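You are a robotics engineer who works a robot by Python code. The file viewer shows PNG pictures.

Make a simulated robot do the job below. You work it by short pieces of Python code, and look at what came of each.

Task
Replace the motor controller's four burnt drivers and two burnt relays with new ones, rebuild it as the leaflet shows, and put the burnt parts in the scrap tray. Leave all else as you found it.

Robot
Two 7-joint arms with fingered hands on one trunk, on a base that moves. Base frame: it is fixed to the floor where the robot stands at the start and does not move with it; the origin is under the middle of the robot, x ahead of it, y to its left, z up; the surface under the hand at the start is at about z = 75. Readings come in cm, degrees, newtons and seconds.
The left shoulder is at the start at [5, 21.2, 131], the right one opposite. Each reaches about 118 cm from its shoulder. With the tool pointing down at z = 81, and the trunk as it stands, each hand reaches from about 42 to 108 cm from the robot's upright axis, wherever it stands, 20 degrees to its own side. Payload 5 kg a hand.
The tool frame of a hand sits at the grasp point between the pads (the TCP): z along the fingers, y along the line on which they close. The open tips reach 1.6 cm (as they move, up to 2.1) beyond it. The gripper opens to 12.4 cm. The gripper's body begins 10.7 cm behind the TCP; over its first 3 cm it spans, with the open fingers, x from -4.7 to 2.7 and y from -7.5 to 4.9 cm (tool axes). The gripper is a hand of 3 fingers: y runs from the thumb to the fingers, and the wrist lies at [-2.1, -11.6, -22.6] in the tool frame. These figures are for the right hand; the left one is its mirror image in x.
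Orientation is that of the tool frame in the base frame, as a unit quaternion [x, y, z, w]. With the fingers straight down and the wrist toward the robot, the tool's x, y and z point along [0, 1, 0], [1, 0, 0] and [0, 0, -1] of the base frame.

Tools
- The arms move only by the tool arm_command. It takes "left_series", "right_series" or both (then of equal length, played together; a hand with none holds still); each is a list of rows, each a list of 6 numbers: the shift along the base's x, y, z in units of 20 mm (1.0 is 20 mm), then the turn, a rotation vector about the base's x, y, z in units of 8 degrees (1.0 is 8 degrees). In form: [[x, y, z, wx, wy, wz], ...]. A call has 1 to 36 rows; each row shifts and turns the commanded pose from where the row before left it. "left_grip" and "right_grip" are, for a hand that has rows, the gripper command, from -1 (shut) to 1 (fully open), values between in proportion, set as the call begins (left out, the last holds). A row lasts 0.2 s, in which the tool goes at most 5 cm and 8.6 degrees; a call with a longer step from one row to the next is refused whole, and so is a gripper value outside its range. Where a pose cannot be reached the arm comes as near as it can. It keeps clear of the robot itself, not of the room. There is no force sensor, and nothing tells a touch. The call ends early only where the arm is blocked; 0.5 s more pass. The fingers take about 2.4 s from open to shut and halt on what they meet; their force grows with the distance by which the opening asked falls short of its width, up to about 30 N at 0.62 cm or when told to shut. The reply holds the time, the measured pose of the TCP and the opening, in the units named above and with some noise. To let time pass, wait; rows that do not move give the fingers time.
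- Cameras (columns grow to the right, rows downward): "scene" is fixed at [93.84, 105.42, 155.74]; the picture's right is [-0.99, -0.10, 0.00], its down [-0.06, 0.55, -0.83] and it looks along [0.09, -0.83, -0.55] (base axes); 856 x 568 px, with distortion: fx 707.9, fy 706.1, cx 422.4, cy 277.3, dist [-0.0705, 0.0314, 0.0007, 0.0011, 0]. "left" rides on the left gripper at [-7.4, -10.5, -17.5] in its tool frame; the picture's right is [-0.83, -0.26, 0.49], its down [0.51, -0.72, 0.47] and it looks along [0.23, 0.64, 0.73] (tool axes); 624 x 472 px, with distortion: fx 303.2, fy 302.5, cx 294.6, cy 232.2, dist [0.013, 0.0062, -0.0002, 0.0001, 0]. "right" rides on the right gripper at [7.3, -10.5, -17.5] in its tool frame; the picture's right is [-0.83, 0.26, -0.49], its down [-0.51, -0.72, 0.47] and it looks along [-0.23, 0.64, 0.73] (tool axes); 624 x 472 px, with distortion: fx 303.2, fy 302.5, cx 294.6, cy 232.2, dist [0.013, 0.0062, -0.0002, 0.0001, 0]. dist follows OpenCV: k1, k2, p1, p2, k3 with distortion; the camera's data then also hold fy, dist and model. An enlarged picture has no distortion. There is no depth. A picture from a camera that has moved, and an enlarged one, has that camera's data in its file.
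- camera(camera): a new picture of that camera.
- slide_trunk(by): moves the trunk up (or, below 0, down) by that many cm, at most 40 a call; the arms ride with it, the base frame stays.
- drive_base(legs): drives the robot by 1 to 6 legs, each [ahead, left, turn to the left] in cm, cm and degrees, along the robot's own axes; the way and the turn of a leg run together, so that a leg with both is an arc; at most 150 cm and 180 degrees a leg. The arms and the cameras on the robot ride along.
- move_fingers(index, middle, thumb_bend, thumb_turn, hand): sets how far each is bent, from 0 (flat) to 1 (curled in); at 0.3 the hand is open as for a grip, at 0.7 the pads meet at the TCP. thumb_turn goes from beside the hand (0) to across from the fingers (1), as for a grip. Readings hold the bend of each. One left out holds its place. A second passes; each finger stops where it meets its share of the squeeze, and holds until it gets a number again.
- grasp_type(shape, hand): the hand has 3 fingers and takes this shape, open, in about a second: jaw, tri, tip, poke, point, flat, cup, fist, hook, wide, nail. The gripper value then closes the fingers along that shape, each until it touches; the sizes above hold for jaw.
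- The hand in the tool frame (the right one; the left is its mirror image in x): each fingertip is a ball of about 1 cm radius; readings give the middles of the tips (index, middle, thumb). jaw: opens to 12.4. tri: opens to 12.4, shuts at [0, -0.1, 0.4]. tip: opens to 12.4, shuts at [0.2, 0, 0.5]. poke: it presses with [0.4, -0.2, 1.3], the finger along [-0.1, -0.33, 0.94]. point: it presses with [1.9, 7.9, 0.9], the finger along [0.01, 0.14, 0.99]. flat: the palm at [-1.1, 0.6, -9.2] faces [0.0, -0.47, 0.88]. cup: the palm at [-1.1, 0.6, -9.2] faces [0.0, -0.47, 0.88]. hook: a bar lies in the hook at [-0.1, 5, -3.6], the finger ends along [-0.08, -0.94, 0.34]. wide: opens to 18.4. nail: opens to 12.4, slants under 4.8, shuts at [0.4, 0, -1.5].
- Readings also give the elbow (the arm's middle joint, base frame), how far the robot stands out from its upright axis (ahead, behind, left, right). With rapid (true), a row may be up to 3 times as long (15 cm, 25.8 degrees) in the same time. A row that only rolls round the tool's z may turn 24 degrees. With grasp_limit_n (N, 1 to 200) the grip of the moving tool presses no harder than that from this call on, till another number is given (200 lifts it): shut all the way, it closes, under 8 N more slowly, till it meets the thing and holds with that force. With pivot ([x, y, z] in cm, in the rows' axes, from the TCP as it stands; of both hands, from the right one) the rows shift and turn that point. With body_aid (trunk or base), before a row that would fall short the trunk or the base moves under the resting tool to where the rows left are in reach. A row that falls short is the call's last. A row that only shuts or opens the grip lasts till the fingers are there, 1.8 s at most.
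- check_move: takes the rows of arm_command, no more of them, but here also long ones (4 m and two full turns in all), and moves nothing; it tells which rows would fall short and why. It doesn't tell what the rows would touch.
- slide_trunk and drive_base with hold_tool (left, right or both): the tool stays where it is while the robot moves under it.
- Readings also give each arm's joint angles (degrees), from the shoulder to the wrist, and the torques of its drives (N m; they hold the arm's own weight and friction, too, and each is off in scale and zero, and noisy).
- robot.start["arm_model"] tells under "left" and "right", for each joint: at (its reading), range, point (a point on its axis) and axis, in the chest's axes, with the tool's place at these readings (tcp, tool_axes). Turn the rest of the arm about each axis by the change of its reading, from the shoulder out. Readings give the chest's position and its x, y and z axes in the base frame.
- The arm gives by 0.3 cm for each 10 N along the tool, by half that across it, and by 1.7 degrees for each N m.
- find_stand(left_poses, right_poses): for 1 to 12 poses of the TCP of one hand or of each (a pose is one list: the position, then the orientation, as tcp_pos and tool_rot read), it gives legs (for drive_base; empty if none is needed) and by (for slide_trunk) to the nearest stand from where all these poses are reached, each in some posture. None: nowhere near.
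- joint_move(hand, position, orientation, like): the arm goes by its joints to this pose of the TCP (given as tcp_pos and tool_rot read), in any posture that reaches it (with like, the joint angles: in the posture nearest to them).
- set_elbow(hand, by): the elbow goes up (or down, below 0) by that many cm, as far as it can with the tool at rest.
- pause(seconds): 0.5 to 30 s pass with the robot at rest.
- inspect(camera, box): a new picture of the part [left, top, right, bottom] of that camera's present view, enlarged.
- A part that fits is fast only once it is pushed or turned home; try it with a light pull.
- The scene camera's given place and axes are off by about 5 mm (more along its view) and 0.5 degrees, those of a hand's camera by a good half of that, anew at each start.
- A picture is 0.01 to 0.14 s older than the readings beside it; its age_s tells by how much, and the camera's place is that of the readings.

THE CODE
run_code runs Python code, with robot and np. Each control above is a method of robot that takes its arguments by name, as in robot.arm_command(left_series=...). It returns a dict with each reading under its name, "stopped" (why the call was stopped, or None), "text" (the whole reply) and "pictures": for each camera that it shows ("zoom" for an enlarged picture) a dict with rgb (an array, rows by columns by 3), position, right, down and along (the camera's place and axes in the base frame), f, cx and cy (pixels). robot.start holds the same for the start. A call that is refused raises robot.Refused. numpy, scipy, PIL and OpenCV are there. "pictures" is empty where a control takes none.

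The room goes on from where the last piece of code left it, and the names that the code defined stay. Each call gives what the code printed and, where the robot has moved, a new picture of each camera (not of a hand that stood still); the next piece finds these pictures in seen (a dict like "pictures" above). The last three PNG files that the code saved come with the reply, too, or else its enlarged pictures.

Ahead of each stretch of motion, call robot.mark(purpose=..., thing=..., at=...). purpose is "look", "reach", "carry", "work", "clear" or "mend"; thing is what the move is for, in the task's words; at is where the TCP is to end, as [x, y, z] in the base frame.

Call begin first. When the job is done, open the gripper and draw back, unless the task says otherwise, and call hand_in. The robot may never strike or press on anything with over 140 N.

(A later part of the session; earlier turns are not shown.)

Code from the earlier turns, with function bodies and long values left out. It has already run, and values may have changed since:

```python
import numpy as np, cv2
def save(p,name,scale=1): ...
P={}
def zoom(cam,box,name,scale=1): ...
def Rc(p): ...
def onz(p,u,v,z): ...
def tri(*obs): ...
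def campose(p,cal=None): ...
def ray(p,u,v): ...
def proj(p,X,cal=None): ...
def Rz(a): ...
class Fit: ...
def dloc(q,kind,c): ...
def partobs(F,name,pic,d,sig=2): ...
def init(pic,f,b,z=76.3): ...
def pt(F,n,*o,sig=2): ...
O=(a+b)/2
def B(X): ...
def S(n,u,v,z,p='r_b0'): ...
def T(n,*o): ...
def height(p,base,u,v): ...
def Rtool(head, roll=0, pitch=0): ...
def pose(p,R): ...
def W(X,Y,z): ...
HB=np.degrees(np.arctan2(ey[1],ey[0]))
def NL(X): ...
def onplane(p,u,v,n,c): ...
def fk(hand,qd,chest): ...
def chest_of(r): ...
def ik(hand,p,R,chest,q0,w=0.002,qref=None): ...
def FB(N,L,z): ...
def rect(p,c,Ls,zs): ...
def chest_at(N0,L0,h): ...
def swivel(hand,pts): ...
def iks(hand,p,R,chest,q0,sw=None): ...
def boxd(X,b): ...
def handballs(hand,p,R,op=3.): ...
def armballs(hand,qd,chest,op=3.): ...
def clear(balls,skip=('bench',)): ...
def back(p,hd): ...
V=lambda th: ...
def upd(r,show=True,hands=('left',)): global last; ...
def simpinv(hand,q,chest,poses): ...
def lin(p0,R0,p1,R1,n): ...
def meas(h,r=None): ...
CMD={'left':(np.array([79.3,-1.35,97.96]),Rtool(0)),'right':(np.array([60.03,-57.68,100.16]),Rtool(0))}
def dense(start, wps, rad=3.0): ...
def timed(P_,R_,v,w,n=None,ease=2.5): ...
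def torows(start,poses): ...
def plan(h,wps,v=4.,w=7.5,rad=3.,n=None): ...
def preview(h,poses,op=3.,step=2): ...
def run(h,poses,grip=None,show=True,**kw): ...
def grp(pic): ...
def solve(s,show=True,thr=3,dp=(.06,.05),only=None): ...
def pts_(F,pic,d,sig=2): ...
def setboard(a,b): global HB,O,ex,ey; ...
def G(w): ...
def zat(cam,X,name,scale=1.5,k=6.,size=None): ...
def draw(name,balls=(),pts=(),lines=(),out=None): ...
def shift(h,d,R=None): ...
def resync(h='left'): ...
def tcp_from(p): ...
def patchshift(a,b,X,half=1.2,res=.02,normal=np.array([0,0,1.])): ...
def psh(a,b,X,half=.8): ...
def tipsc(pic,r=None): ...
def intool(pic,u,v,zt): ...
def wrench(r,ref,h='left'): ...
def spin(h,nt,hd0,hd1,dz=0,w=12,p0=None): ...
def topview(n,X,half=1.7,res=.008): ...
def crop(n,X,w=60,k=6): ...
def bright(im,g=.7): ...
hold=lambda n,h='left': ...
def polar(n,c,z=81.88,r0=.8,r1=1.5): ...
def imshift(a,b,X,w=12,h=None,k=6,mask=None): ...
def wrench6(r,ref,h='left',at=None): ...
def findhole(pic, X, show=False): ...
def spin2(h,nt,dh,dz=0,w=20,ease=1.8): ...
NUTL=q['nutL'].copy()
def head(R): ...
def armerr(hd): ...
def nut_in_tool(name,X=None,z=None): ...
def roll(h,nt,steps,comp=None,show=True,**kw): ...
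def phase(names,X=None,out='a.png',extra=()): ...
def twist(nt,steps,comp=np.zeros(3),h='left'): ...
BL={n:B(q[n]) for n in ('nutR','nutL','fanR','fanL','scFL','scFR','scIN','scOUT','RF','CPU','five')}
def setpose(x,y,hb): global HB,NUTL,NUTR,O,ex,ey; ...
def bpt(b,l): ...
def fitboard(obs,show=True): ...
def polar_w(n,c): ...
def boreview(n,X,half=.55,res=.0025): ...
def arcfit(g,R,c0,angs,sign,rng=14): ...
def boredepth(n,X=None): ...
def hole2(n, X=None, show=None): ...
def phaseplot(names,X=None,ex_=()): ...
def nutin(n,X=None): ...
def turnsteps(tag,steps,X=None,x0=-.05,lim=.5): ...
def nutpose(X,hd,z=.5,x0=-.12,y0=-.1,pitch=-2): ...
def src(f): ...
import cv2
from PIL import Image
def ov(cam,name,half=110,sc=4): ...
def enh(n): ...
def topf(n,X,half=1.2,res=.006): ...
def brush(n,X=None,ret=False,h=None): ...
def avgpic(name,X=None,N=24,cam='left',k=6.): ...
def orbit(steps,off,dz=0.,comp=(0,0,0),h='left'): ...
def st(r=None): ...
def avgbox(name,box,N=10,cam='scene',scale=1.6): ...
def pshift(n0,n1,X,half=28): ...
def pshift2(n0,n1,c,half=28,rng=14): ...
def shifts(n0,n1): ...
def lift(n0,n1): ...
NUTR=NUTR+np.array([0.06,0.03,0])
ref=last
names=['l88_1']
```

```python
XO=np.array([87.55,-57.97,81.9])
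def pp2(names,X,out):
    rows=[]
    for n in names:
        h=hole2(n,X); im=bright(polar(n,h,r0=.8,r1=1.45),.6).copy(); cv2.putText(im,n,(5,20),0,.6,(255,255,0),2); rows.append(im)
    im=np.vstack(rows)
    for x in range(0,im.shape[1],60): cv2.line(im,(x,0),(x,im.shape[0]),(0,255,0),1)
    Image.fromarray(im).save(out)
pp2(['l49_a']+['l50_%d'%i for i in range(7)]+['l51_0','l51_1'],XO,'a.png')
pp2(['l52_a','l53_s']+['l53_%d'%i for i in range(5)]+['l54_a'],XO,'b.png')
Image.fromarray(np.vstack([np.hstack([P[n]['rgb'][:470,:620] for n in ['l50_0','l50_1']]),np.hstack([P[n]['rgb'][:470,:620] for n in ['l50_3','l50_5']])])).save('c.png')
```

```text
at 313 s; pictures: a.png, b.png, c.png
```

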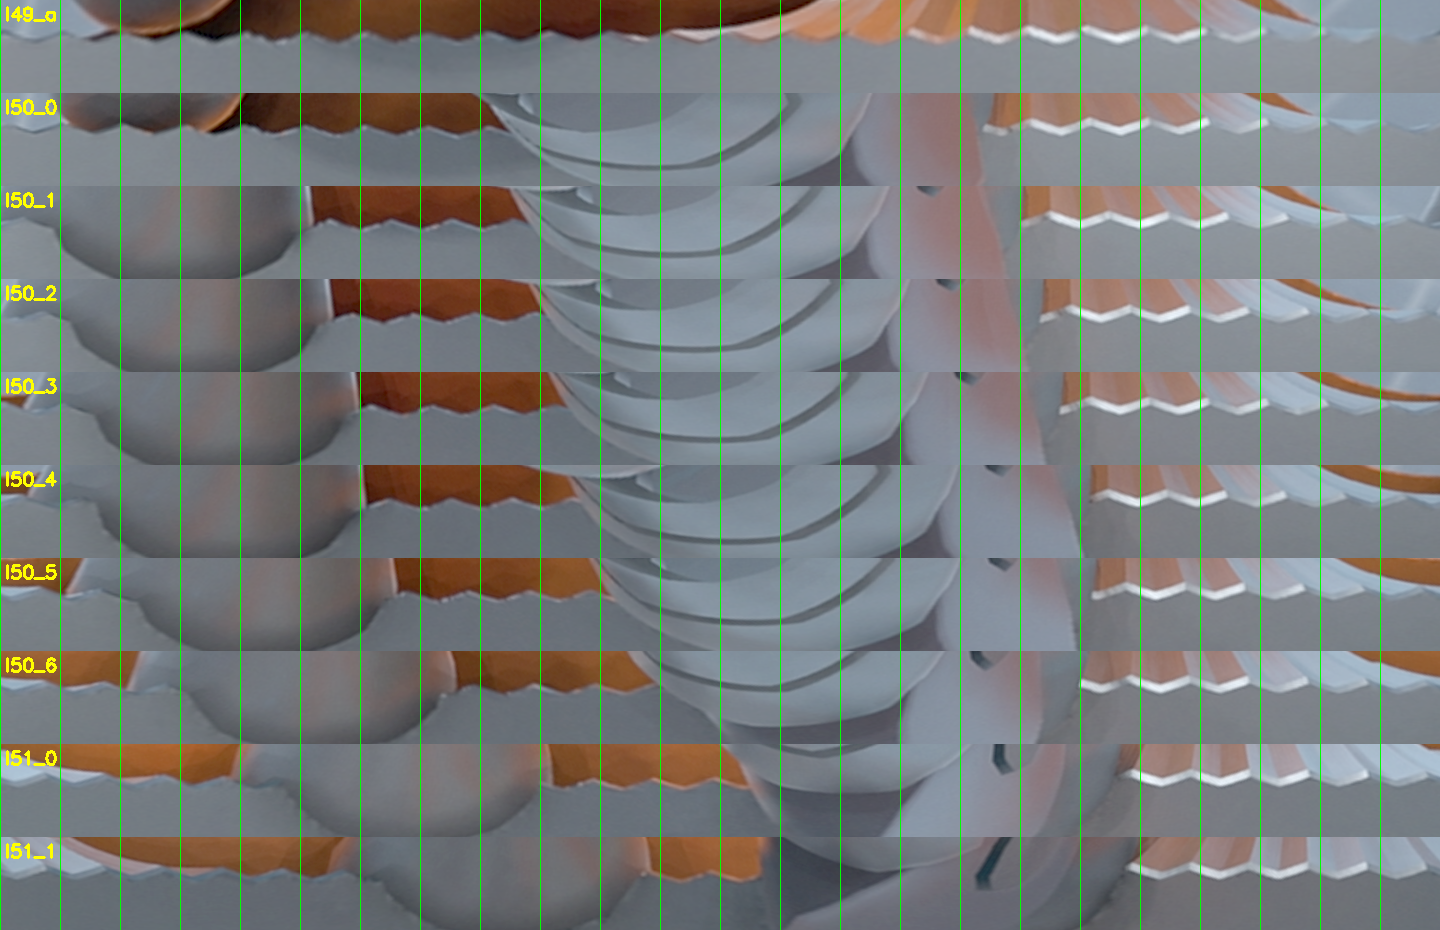

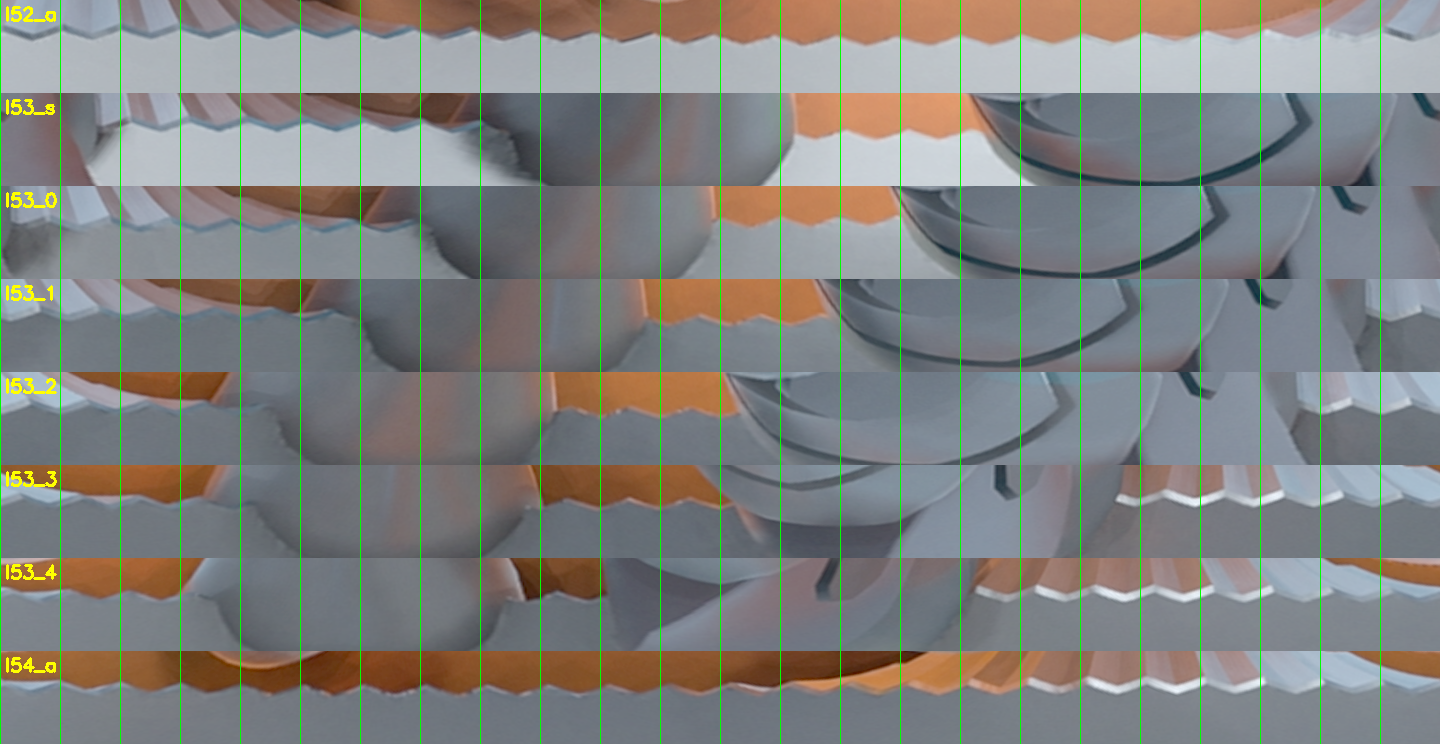

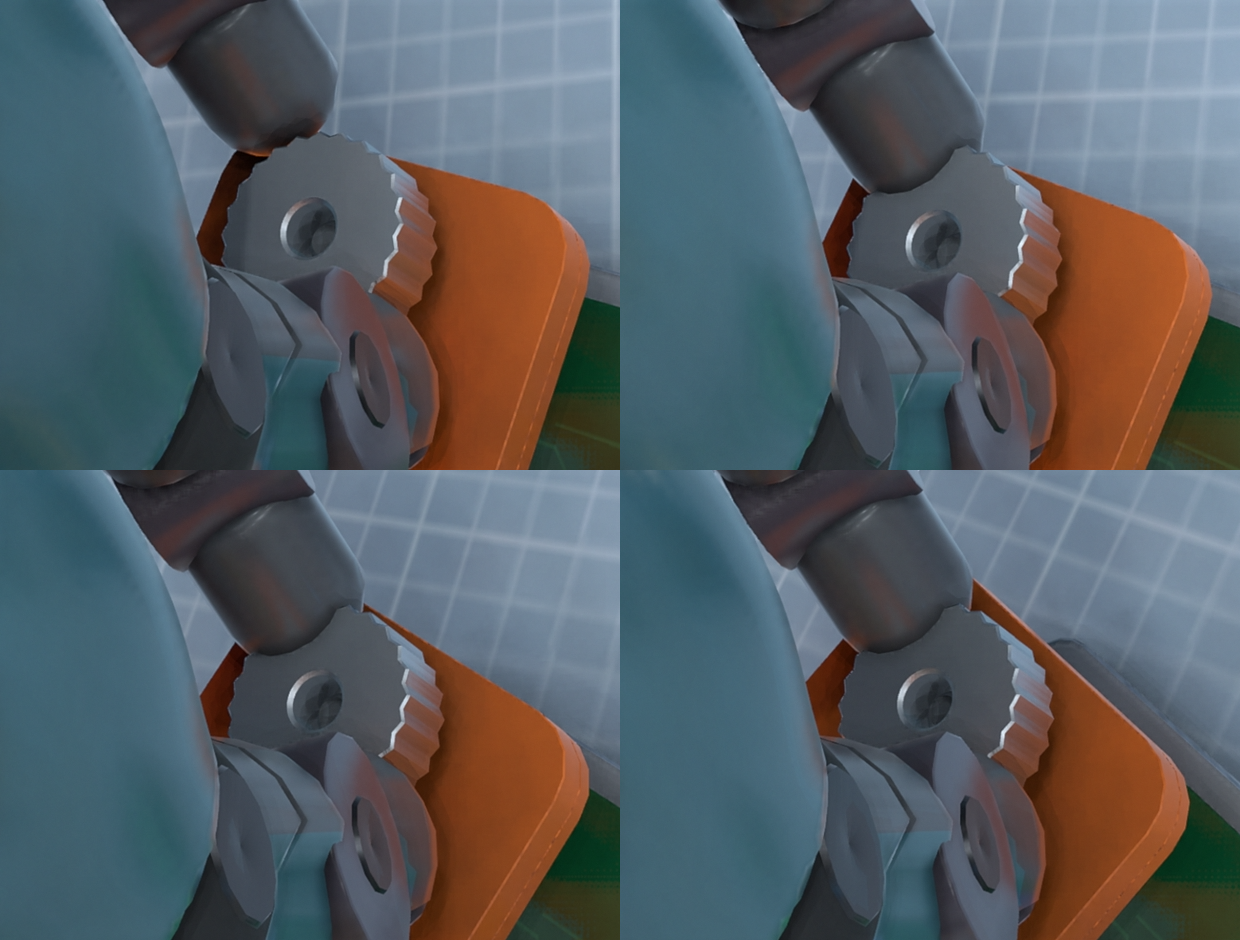

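```python
print(BL); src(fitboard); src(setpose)
zoom('left',[230,230,542,466],'l90_a',scale=2)
zat('right',W(0,7,79),'r90_a',scale=2,k=2.5)
nutin('l90_n')
```

```text
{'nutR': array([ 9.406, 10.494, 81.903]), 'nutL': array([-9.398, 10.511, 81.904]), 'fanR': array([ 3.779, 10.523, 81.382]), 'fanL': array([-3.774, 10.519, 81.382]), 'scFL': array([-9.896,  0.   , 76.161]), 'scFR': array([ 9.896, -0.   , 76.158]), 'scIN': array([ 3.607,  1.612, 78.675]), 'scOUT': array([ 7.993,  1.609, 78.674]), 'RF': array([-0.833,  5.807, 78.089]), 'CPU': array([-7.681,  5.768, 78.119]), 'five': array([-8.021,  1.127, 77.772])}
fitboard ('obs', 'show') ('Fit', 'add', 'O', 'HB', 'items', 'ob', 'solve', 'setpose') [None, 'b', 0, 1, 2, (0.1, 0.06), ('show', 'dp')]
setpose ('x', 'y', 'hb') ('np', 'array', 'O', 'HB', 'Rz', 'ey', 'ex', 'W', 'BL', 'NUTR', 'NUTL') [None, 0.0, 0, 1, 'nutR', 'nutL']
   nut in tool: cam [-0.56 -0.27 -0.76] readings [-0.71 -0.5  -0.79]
at 313 s; pictures: l90_a.png, r90_a.png, l90_n.png
```

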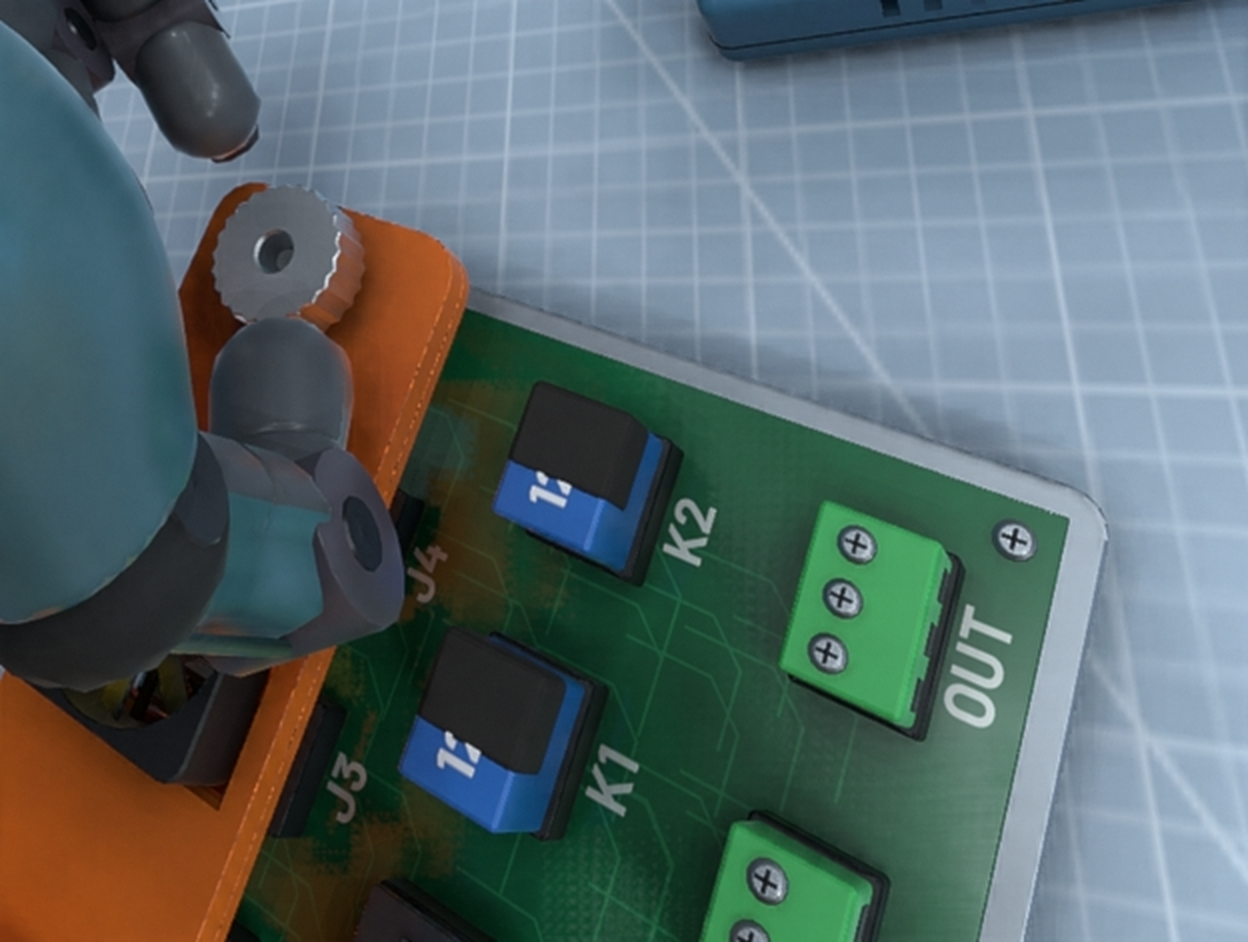

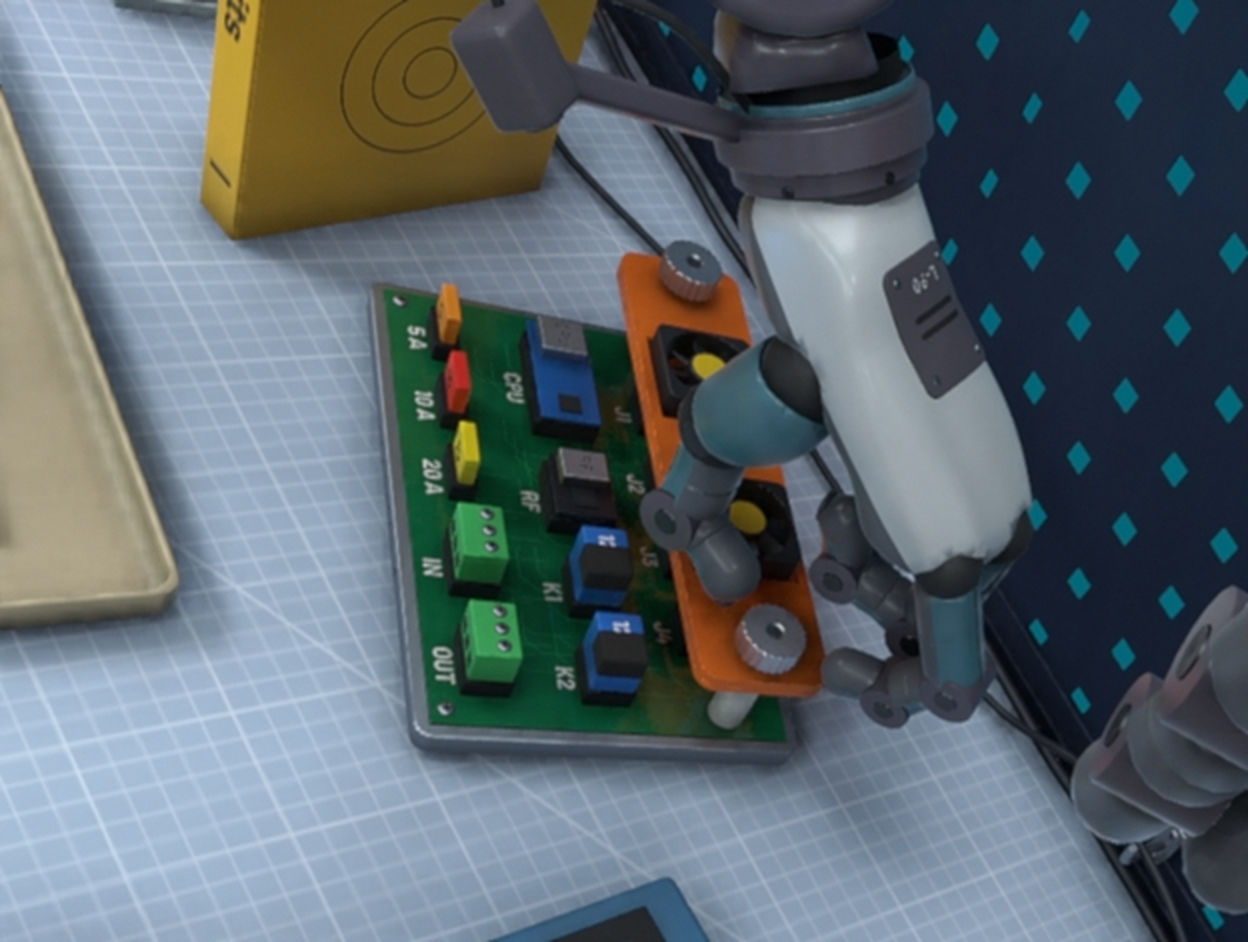

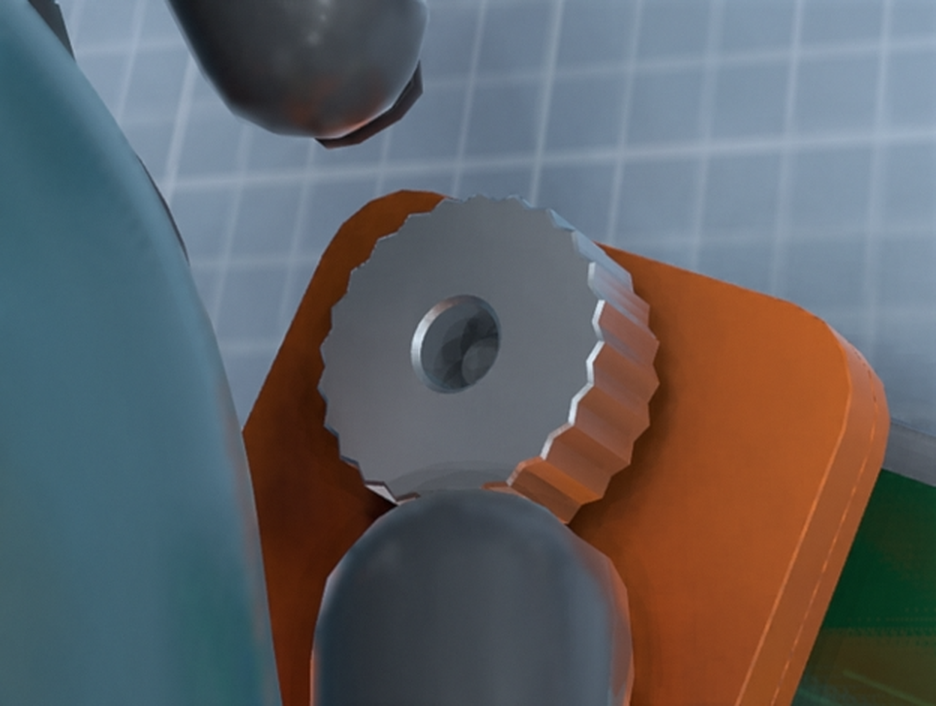

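```python
old=NUTR.copy()
fitboard({'l90_a':{'nutR':(274,251),'scOUT':(843,597),'scFR':(1014,539)},
          'r90_a':{'nutL':(694,260),'nutR':(776,629),'scFL':(399,301),'scFR':(445,709),'scOUT':(503,629),'scIN':(488,529)}})
print(O,HB,NUTR,old,NUTL,NL(NUTL))
for hd in [-70,-55,-40,-25]:
    tp=nutpose(NUTL,hd,z=-1.5,x0=-0.38,y0=-0.2,pitch=0)
    c0=CMD['left']
    ps=plan('left',[(c0[0]+[0,0,3.2],c0[1]),(tp[0]+[0,0,4],tp[1]),tp],rad=1.5)
    print(hd,end=' '); preview('left',ps)
```

```text
b [ 89.735 -44.274 -56.984] +- [0.088 0.084 0.156]
dpleft_8316_-4674_9854 [-0.001  0.01  -0.096  0.006 -0.003  0.009] +- [0.077 0.078 0.077 0.06  0.059 0.059]
dpright_4863_-5690_12468 [ 0.029  0.057  0.057  0.025 -0.018 -0.002] +- [0.081 0.078 0.096 0.055 0.056 0.058]
rms 0.45170650512773003
[ 89.735 -44.274   0.   ] -56.98442772836209 [ 87.565 -58.198  81.903] [ 87.47  -58.05   81.903] [103.342 -47.967  81.904] [109.884  30.098  81.904]
-70 rows 8 min clearance (np.float64(-1.7), 'ybook') at row 7 final q [  96.   27. -102.   51.   95.  -31.   -6.] elbow [ 63.262  52.916 119.381] min j4 51 max|j6| 43
-55 rows 10 min clearance (np.float64(-0.3), 'ybook') at row 9 final q [ 101.   27. -112.   57.   77.  -29.   31.] elbow [ 63.936  52.842 122.162] min j4 51 max|j6| 42
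-40 rows 12 min clearance (np.float64(1.6), 'ybook') at row 11 final q [ 102.   26. -114.   60.   62.  -36.   60.] elbow [ 64.443  51.969 123.027] min j4 51 max|j6| 42
-25 rows 14 min clearance (np.float64(2.5), 'wall') at row 12 final q [ 102.   24. -114.   60.   56.  -46.   78.] elbow [ 65.001  50.387 122.937] min j4 51 max|j6| 47
at 313 s; pictures: none, as the robot has not moved
```

```python
tp=nutpose(NUTL,-38,z=-1.6,x0=-0.38,y0=-0.2,pitch=0)
robot.mark(purpose='reach',thing='left thumb nut',at=[float(v) for v in tp[0]])
c0=CMD['left']
ps=plan('left',[(c0[0]+[0,0,3.0],c0[1]),(tp[0]+[0,0,4.2],tp[1]),(tp[0]+[0,0,2.6],tp[1])],rad=1.5,v=3.0)
preview('left',ps)
r=run('left',ps,show=False); st()
nutin('l91_a',NUTL); zat('right',NUTL,'r91_a',scale=1.5,k=4)
```

```text
rows 12 min clearance (np.float64(2.3), 'wall') at row 10 final q [ 104.   27. -114.   62.   62.  -39.   62.] elbow [ 64.435  52.62  124.587] min j4 50 max|j6| 42
  err [-0.21  0.05 -0.04] [ 0.1   0.05 -0.05] 
315.6 [103.67, -47.95, 82.75] hd -38.0 w 3.47 [0.7, 0.93, 0.5, 1.0] I [-0.46, 2.65, -1.44] T [-0.25, -2.9, -1.65] elbow z 124.48 q1 51.66
   nut in tool: cam [-0.26 -0.16  0.94] readings [-0.22 -0.25  0.85]
at 316 s; pictures: scene, left, l91_a.png, r91_a.png
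```

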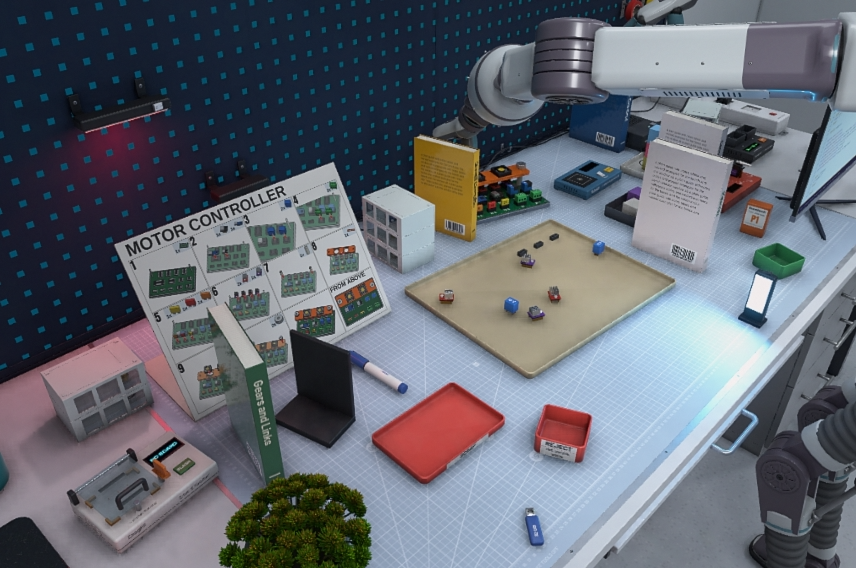

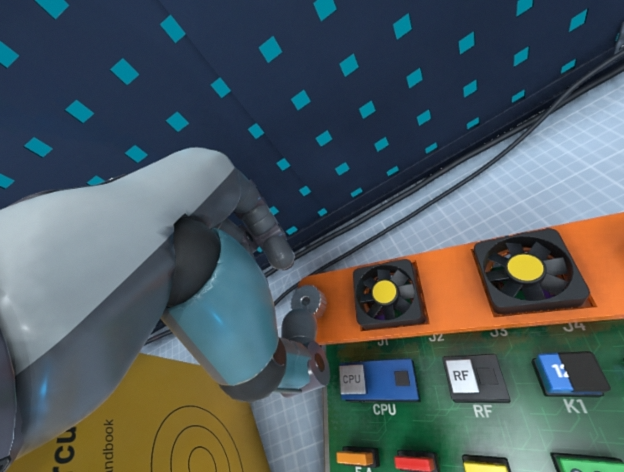

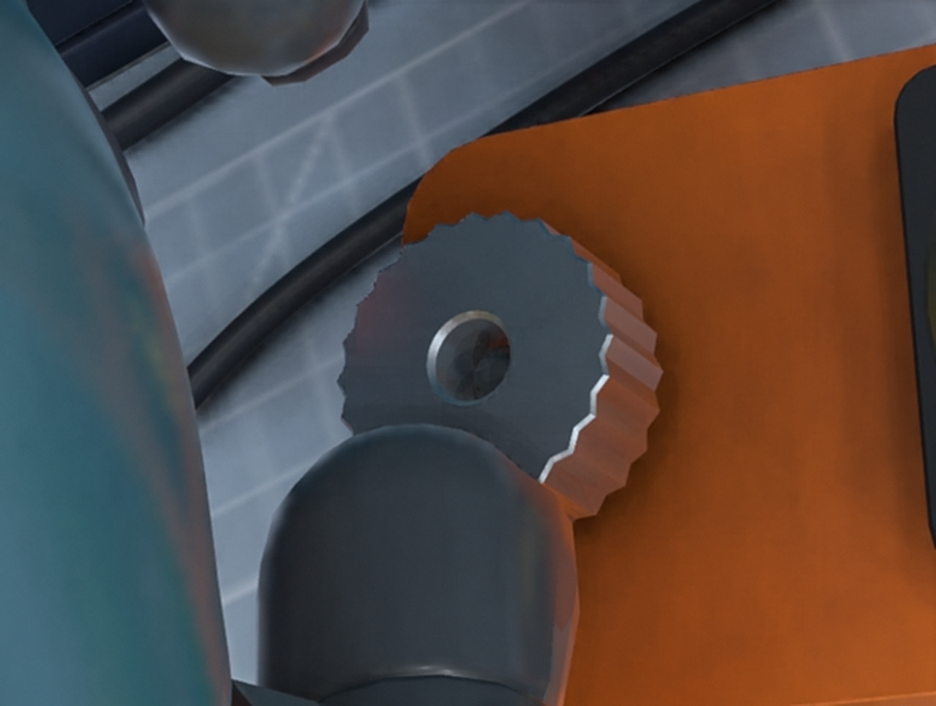

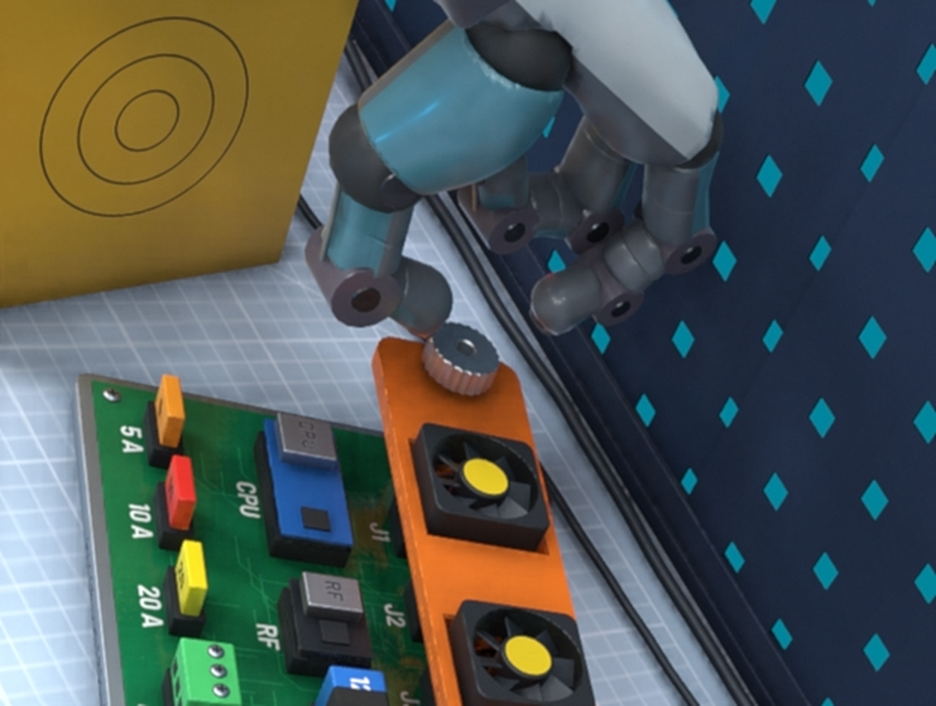

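```python
Rn=CMD['left'][1]
tgt=shift('left',Rn[:,0]*0.1+np.array([0,0,-2.42]))
r=run('left',plan('left',[tgt],n=3)+[tgt],show=False); st(); ref=last
nutin('l91_b',NUTL); boredepth('l91_b',NUTL)
robot.mark(purpose='work',thing='left thumb nut',at=[103.7,-47.9,83.5])
r=run('left',hold(9),grip=-1,grasp_limit_n=12,show=False); st()
nutin('l91_c',NUTL); zat('right',NUTL,'r91_c',scale=1.5,k=6); print(wrench(last,ref)[0]); phaseplot(['l91_a','l91_b','l91_c'],NUTL)
```

```text
err [-0.16  0.15 -0.05] [ 0.26 -0.   -0.05] 
316.8 [103.79, -47.77, 80.32] hd -38.0 w 3.47 [0.7, 0.93, 0.5, 1.0] I [-0.46, 2.65, -1.44] T [-0.25, -2.9, -1.65] elbow z 122.79 q1 54.5
   nut in tool: cam [-0.36 -0.19 -1.5 ] readings [-0.43 -0.24 -1.58]
l91_b rise cm -0.003
  err [-0.17  0.18 -0.01] [ 0.1   0.05 -0.05] 
319.8 [103.78, -47.74, 80.36] hd -38.0 w 1.76 [0.73, 1.0, 0.5, 1.0] I [-0.45, 1.78, -1.36] T [-0.32, -2.33, -1.76] elbow z 122.79 q1 53.22
   nut in tool: cam [-0.38 -0.15 -1.46] readings [-0.45 -0.21 -1.54]
[-0.501 -0.115 -0.995]
at 320 s; pictures: scene, left, l91_c.png, r91_c.png, a.png
```

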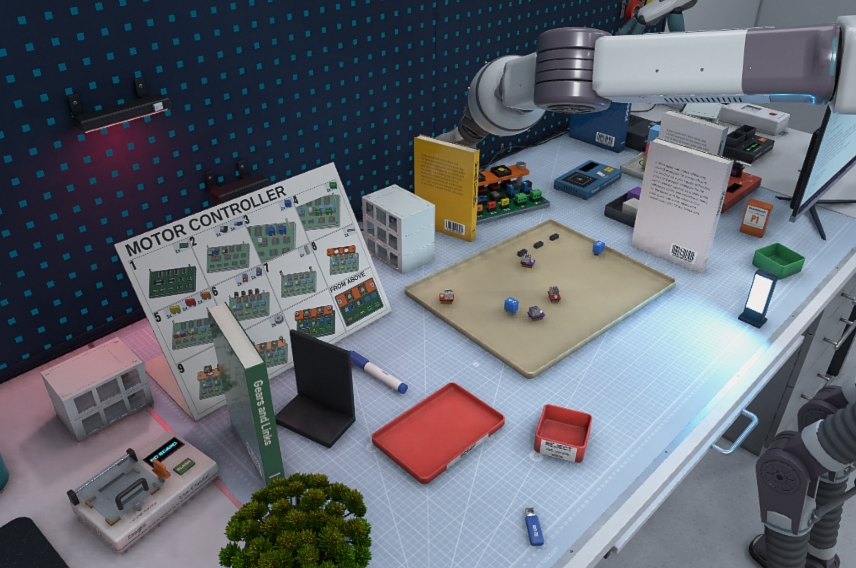

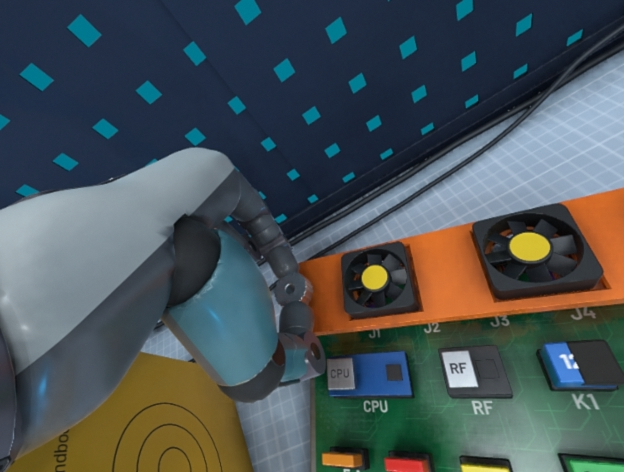

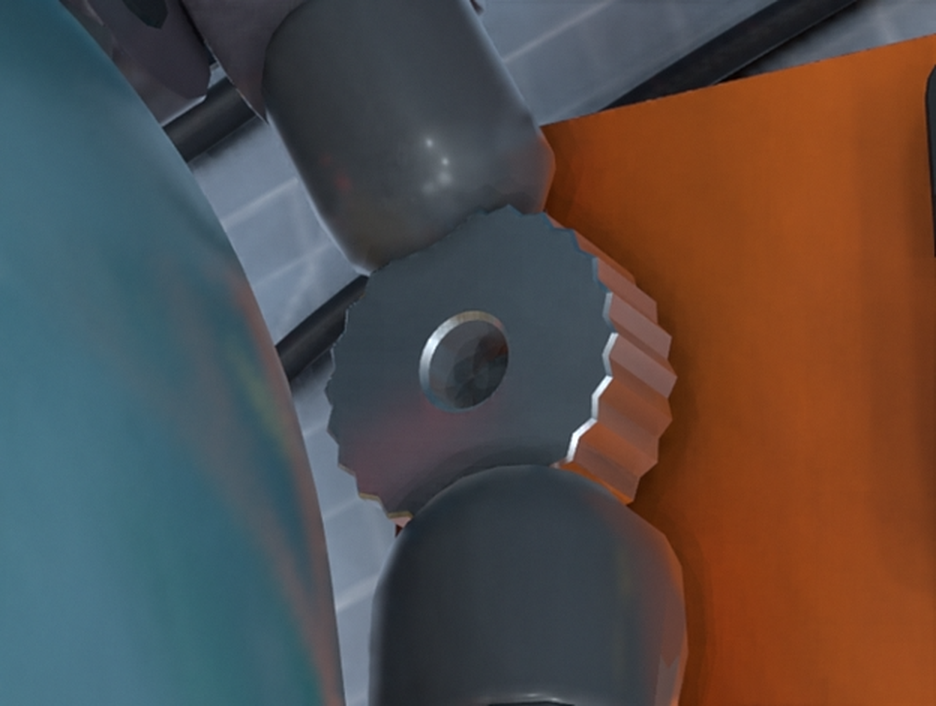

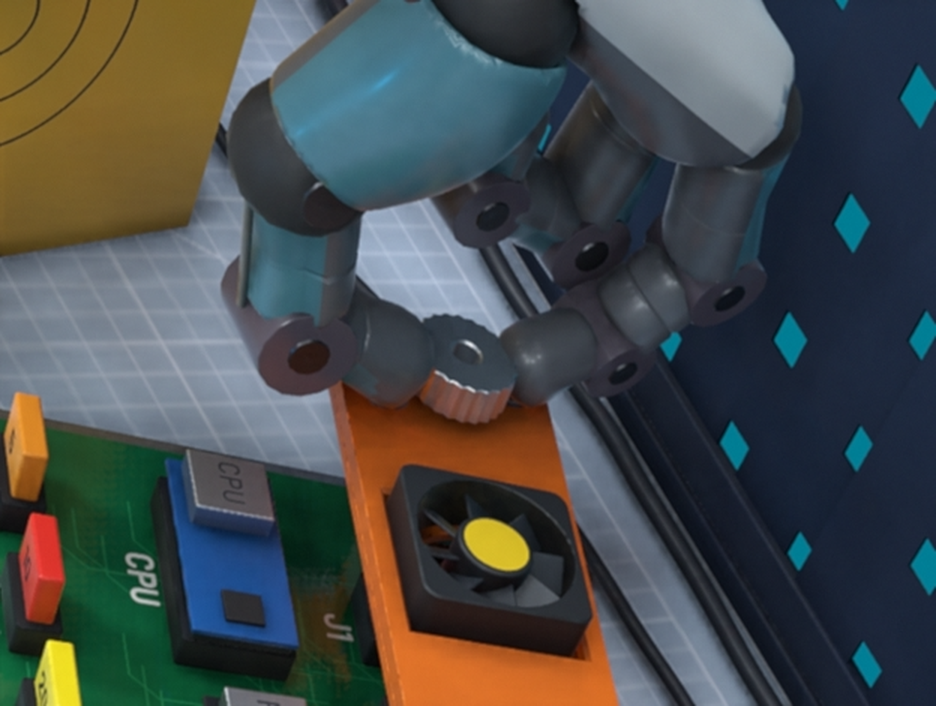

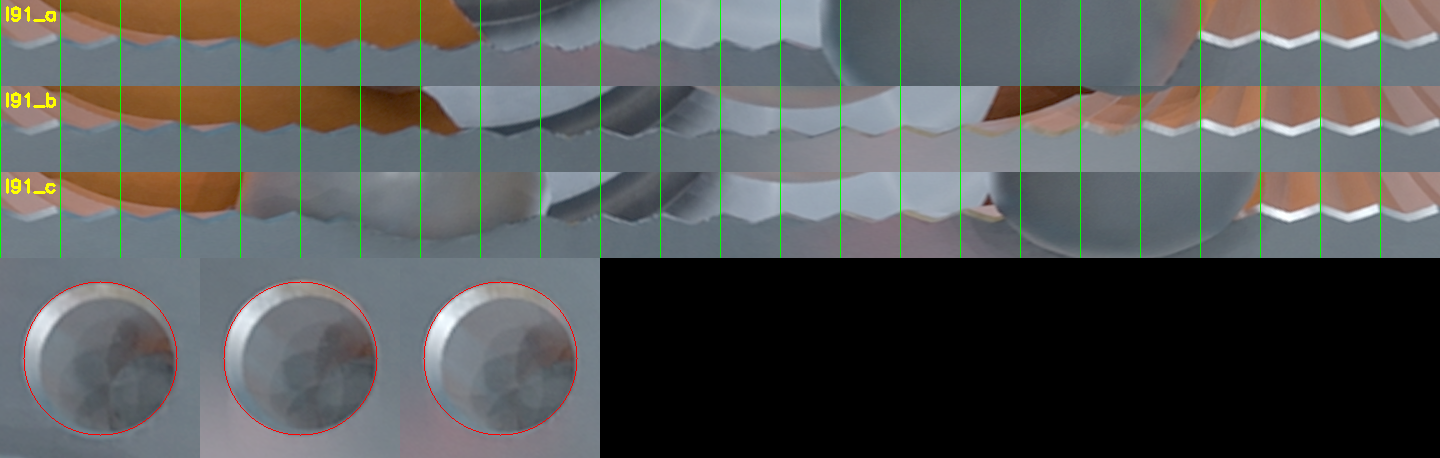

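```python
z0=last['left_tcp_pos'][2]; names=['l91_c']
for i,dz in enumerate([0.5,0.3,0.2]):
    r=run('left',[shift('left',[0.0,0,dz/2]),shift('left',[0.0,0,dz])] if dz>.35 else [shift('left',[0,0,dz])],show=False); st()
    n='l92_%d'%i; nutin(n,NUTL); boredepth(n,NUTL); names.append(n); zat('right',NUTL,'r92_%d'%i,scale=1.5,k=6)
    F_=wrench(last,ref)[0]; print('   F',F_)
    if F_[2]>11.5 or last['left_tcp_pos'][2]>CMD['left'][0][2]-0.15: break
phaseplot(names,NUTL)
```

```text
err [-0.21  0.16 -0.29] [ 0.26 -0.   -0.05] 
320.5 [103.74, -47.76, 80.58] hd -38.0 w 1.62 [0.73, 1.0, 0.5, 1.0] I [-0.45, 1.78, -1.36] T [-0.21, -2.25, -1.61] elbow z 123.12 q1 60.01
   nut in tool: cam [-0.38 -0.15 -1.3 ] readings [-0.4  -0.19 -1.33]
l92_0 rise cm 0.028
   F [0.214 0.199 6.385]
  err [-0.09  0.21  0.16] [-0.05 -0.15 -0.05] 
321.2 [103.86, -47.71, 81.33] hd -38.0 w 1.54 [0.73, 1.0, 0.5, 1.0] I [-0.47, 1.5, -1.46] T [-0.35, -2.21, -1.69] elbow z 123.32 q1 53.51
   nut in tool: cam [-0.55 -0.25 -0.57] readings [-0.52 -0.25 -0.58]
l92_1 rise cm 0.026
   F [-2.812 -0.695  0.261]
at 321 s; pictures: scene, left, l92_1.png, r92_1.png, a.png
```

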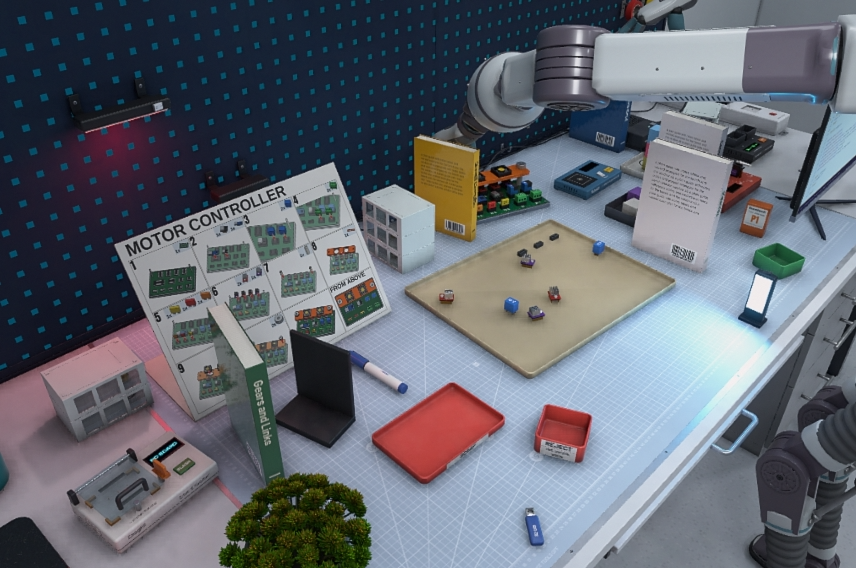

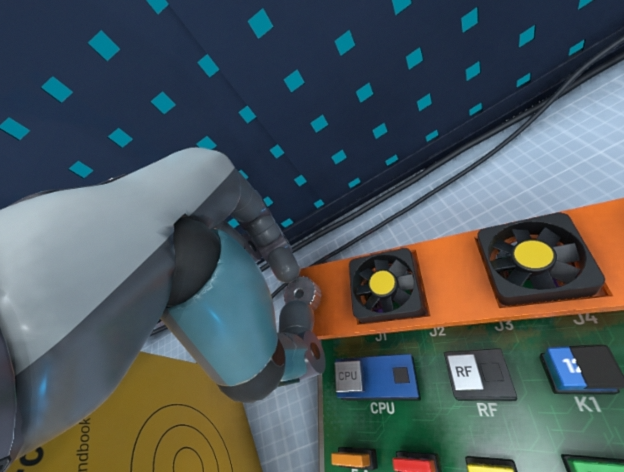

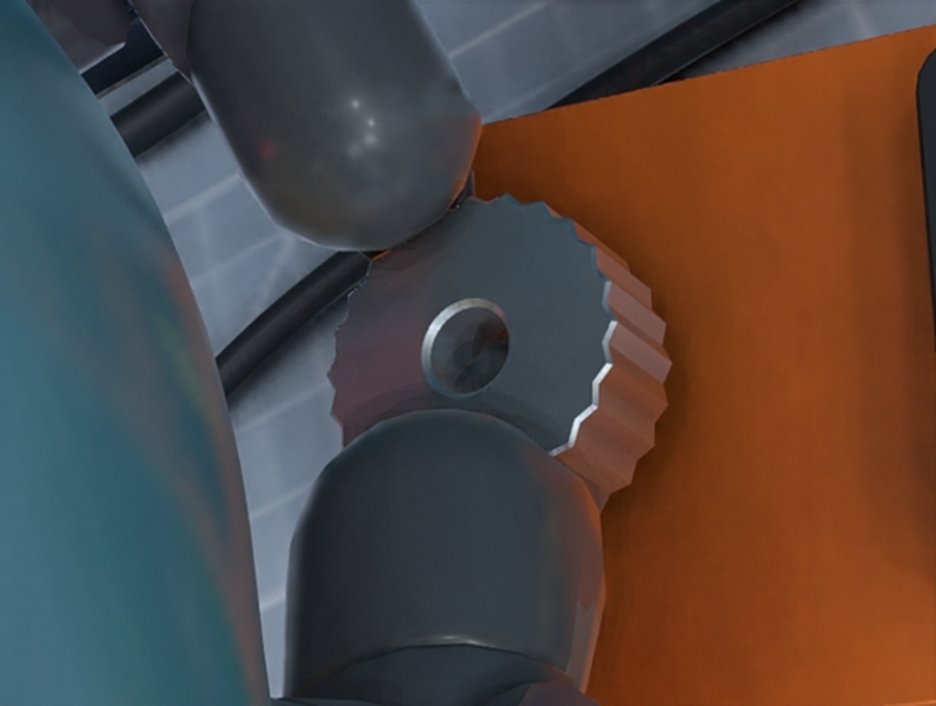

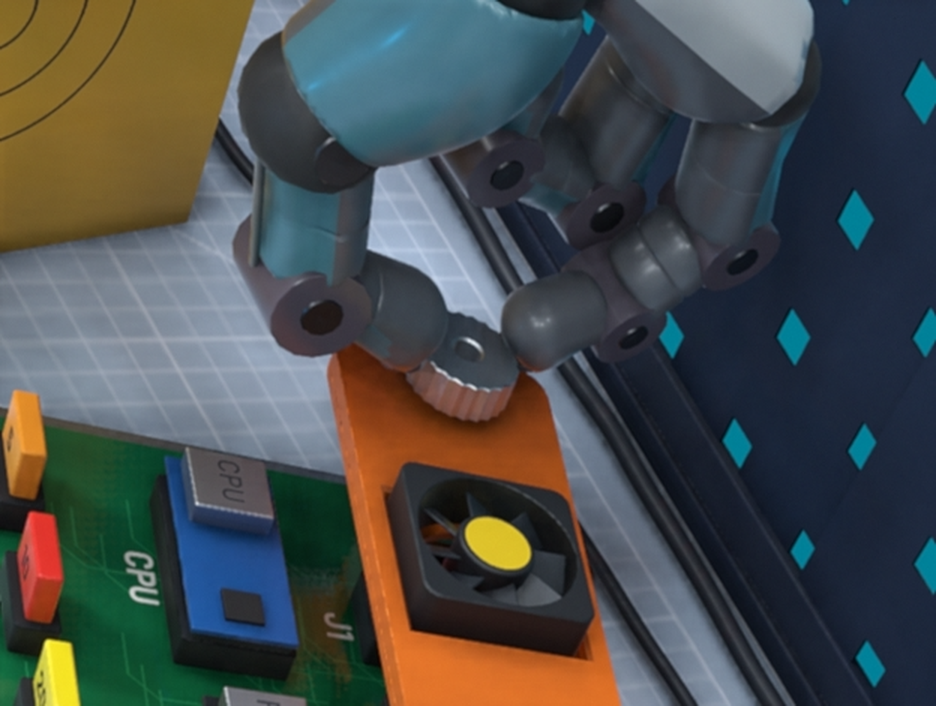

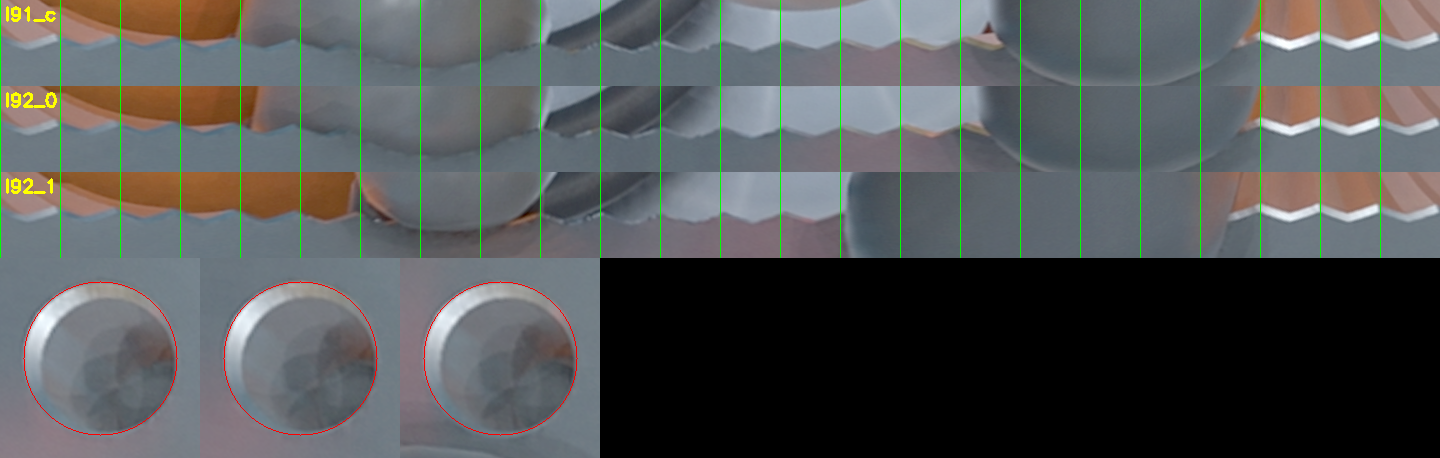

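```python
for n in ['r92_0','r92_1']:
    print(n,{k:pshift2('r91_c',n,c,half=h).tolist() for k,(c,h) in {'bore':((312,236),14),'teeth':((312,268),14),'fan':((330,362),28),'fanc':((275,322),18),'cpu':((155,325),28)}.items()})
ims=[boredepth(n,NUTL) for n in ['l91_b','l91_c','l92_0','l92_1']]
Image.fromarray(np.hstack(ims)).save('b.png')
```

```text
r92_0 {'bore': [-1.22, -1.01], 'teeth': [-1.27, -0.92], 'fan': [-1.4, -0.95], 'fanc': [-1.54, -1.12], 'cpu': [-1.65, -1.08]}
r92_1 {'bore': [0.75, -1.73], 'teeth': [0.41, -1.88], 'fan': [0.92, -0.89], 'fanc': [0.57, -1.3], 'cpu': [-0.17, -1.12]}
l91_b rise cm -0.003
l91_c rise cm 0.029
l92_0 rise cm 0.028
l92_1 rise cm 0.026
at 321 s; pictures: b.png
```

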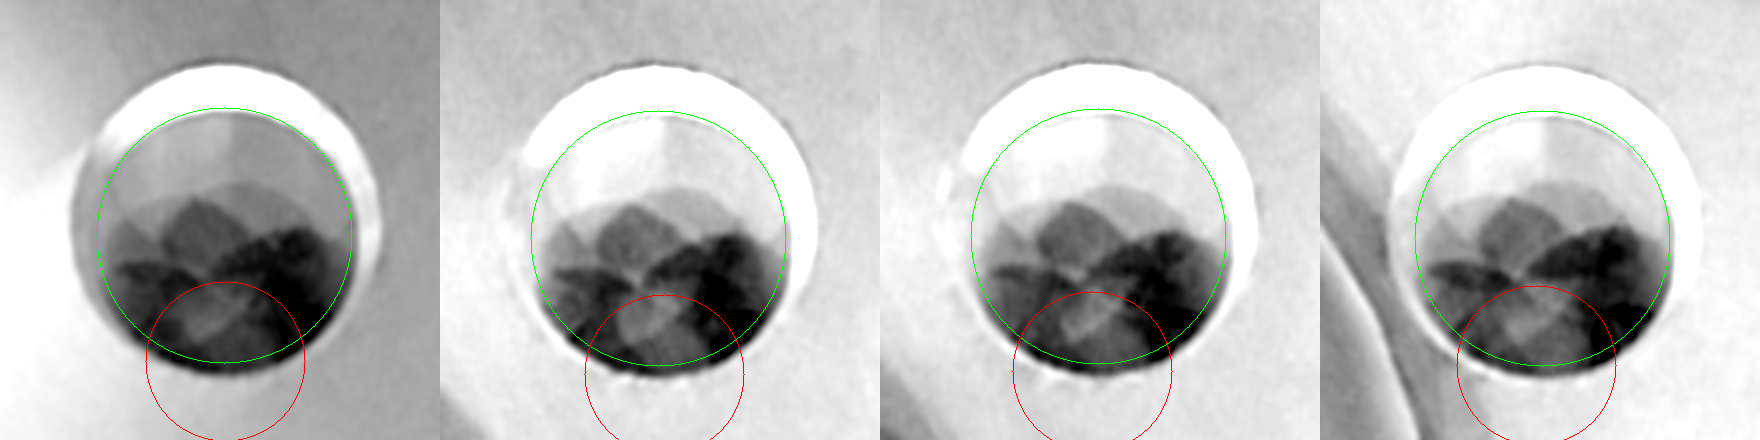

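```python
print([k for k in P if k[0]=='l' and k[1:3].isdigit() and int(k[1:3])<44 or k[0]=='l' and not k[1:3].isdigit()])
XR=np.array([87.15,-57.97,81.9])
ims=[boredepth('l79_b',XR),boredepth('l91_b',NUTL),boredepth('l86_a',NUTR),boredepth('l91_a',NUTL)]
ims2=[boredepth('l49_a',XO),boredepth('l52_a',XO),boredepth('l54_a',XO),boredepth('l79_a',XR)]
Image.fromarray(np.vstack([np.hstack(ims),np.hstack(ims2)])).save('b.png')
```

```text
['left0', 'l_b0', 'l_p1', 'l_p2', 'l_p3', 'l_edge', 'l1_a', 'l1_b', 'l1_c', 'l1_d', 'l2_a', 'left2', 'l3_a', 'l4_a', 'l5_a', 'l6_a', 'l7_a', 'l8_a', 'leaf10', 'l9_a', 'l10_a', 'l12_a', 'l13_a', 'l15_a', 'l16_a', 'l17_a', 'l18_a', 'l19_a', 'l20_a', 'l21_a', 'l22_a', 'l23_a', 'l24_a', 'l25_a', 'left25', 'l26_a', 'l27_a', 'l28_a', 'l29_a', 'l30_a', 'l31_a', 'l32_a', 'l33_a', 'l34_0', 'l34_1', 'l34_2', 'l34_3', 'l34_4', 'l35_a', 'l36_a', 'l37_a', 'l38_0', 'l38_1', 'l38_2', 'l38_3', 'l38_4', 'l38_5', 'l38_6', 'l38_7', 'l38_8', 'l39_0', 'l40_0', 'l40_z', 'l41_0', 'l41_1', 'l41_2', 'l41_3', 'l41_4', 'l41_5', 'l42_0', 'l42_1', 'l42_2', 'l42_3', 'l42_4', 'l42_5', 'l42_6', 'l43_0', 'l43_1', 'l43_2', 'l43_3', 'l43_4', 'l43_5', 'l43_6', 'l43_7', 'l43_8', 'lf1', 'lf2']
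l79_b rise cm -0.01
l91_b rise cm -0.003
l86_a rise cm -0.003
l91_a rise cm -0.0
l49_a rise cm -0.004
l52_a rise cm 0.091
l54_a rise cm -0.013
l79_a rise cm 0.002
at 321 s; pictures: b.png
```

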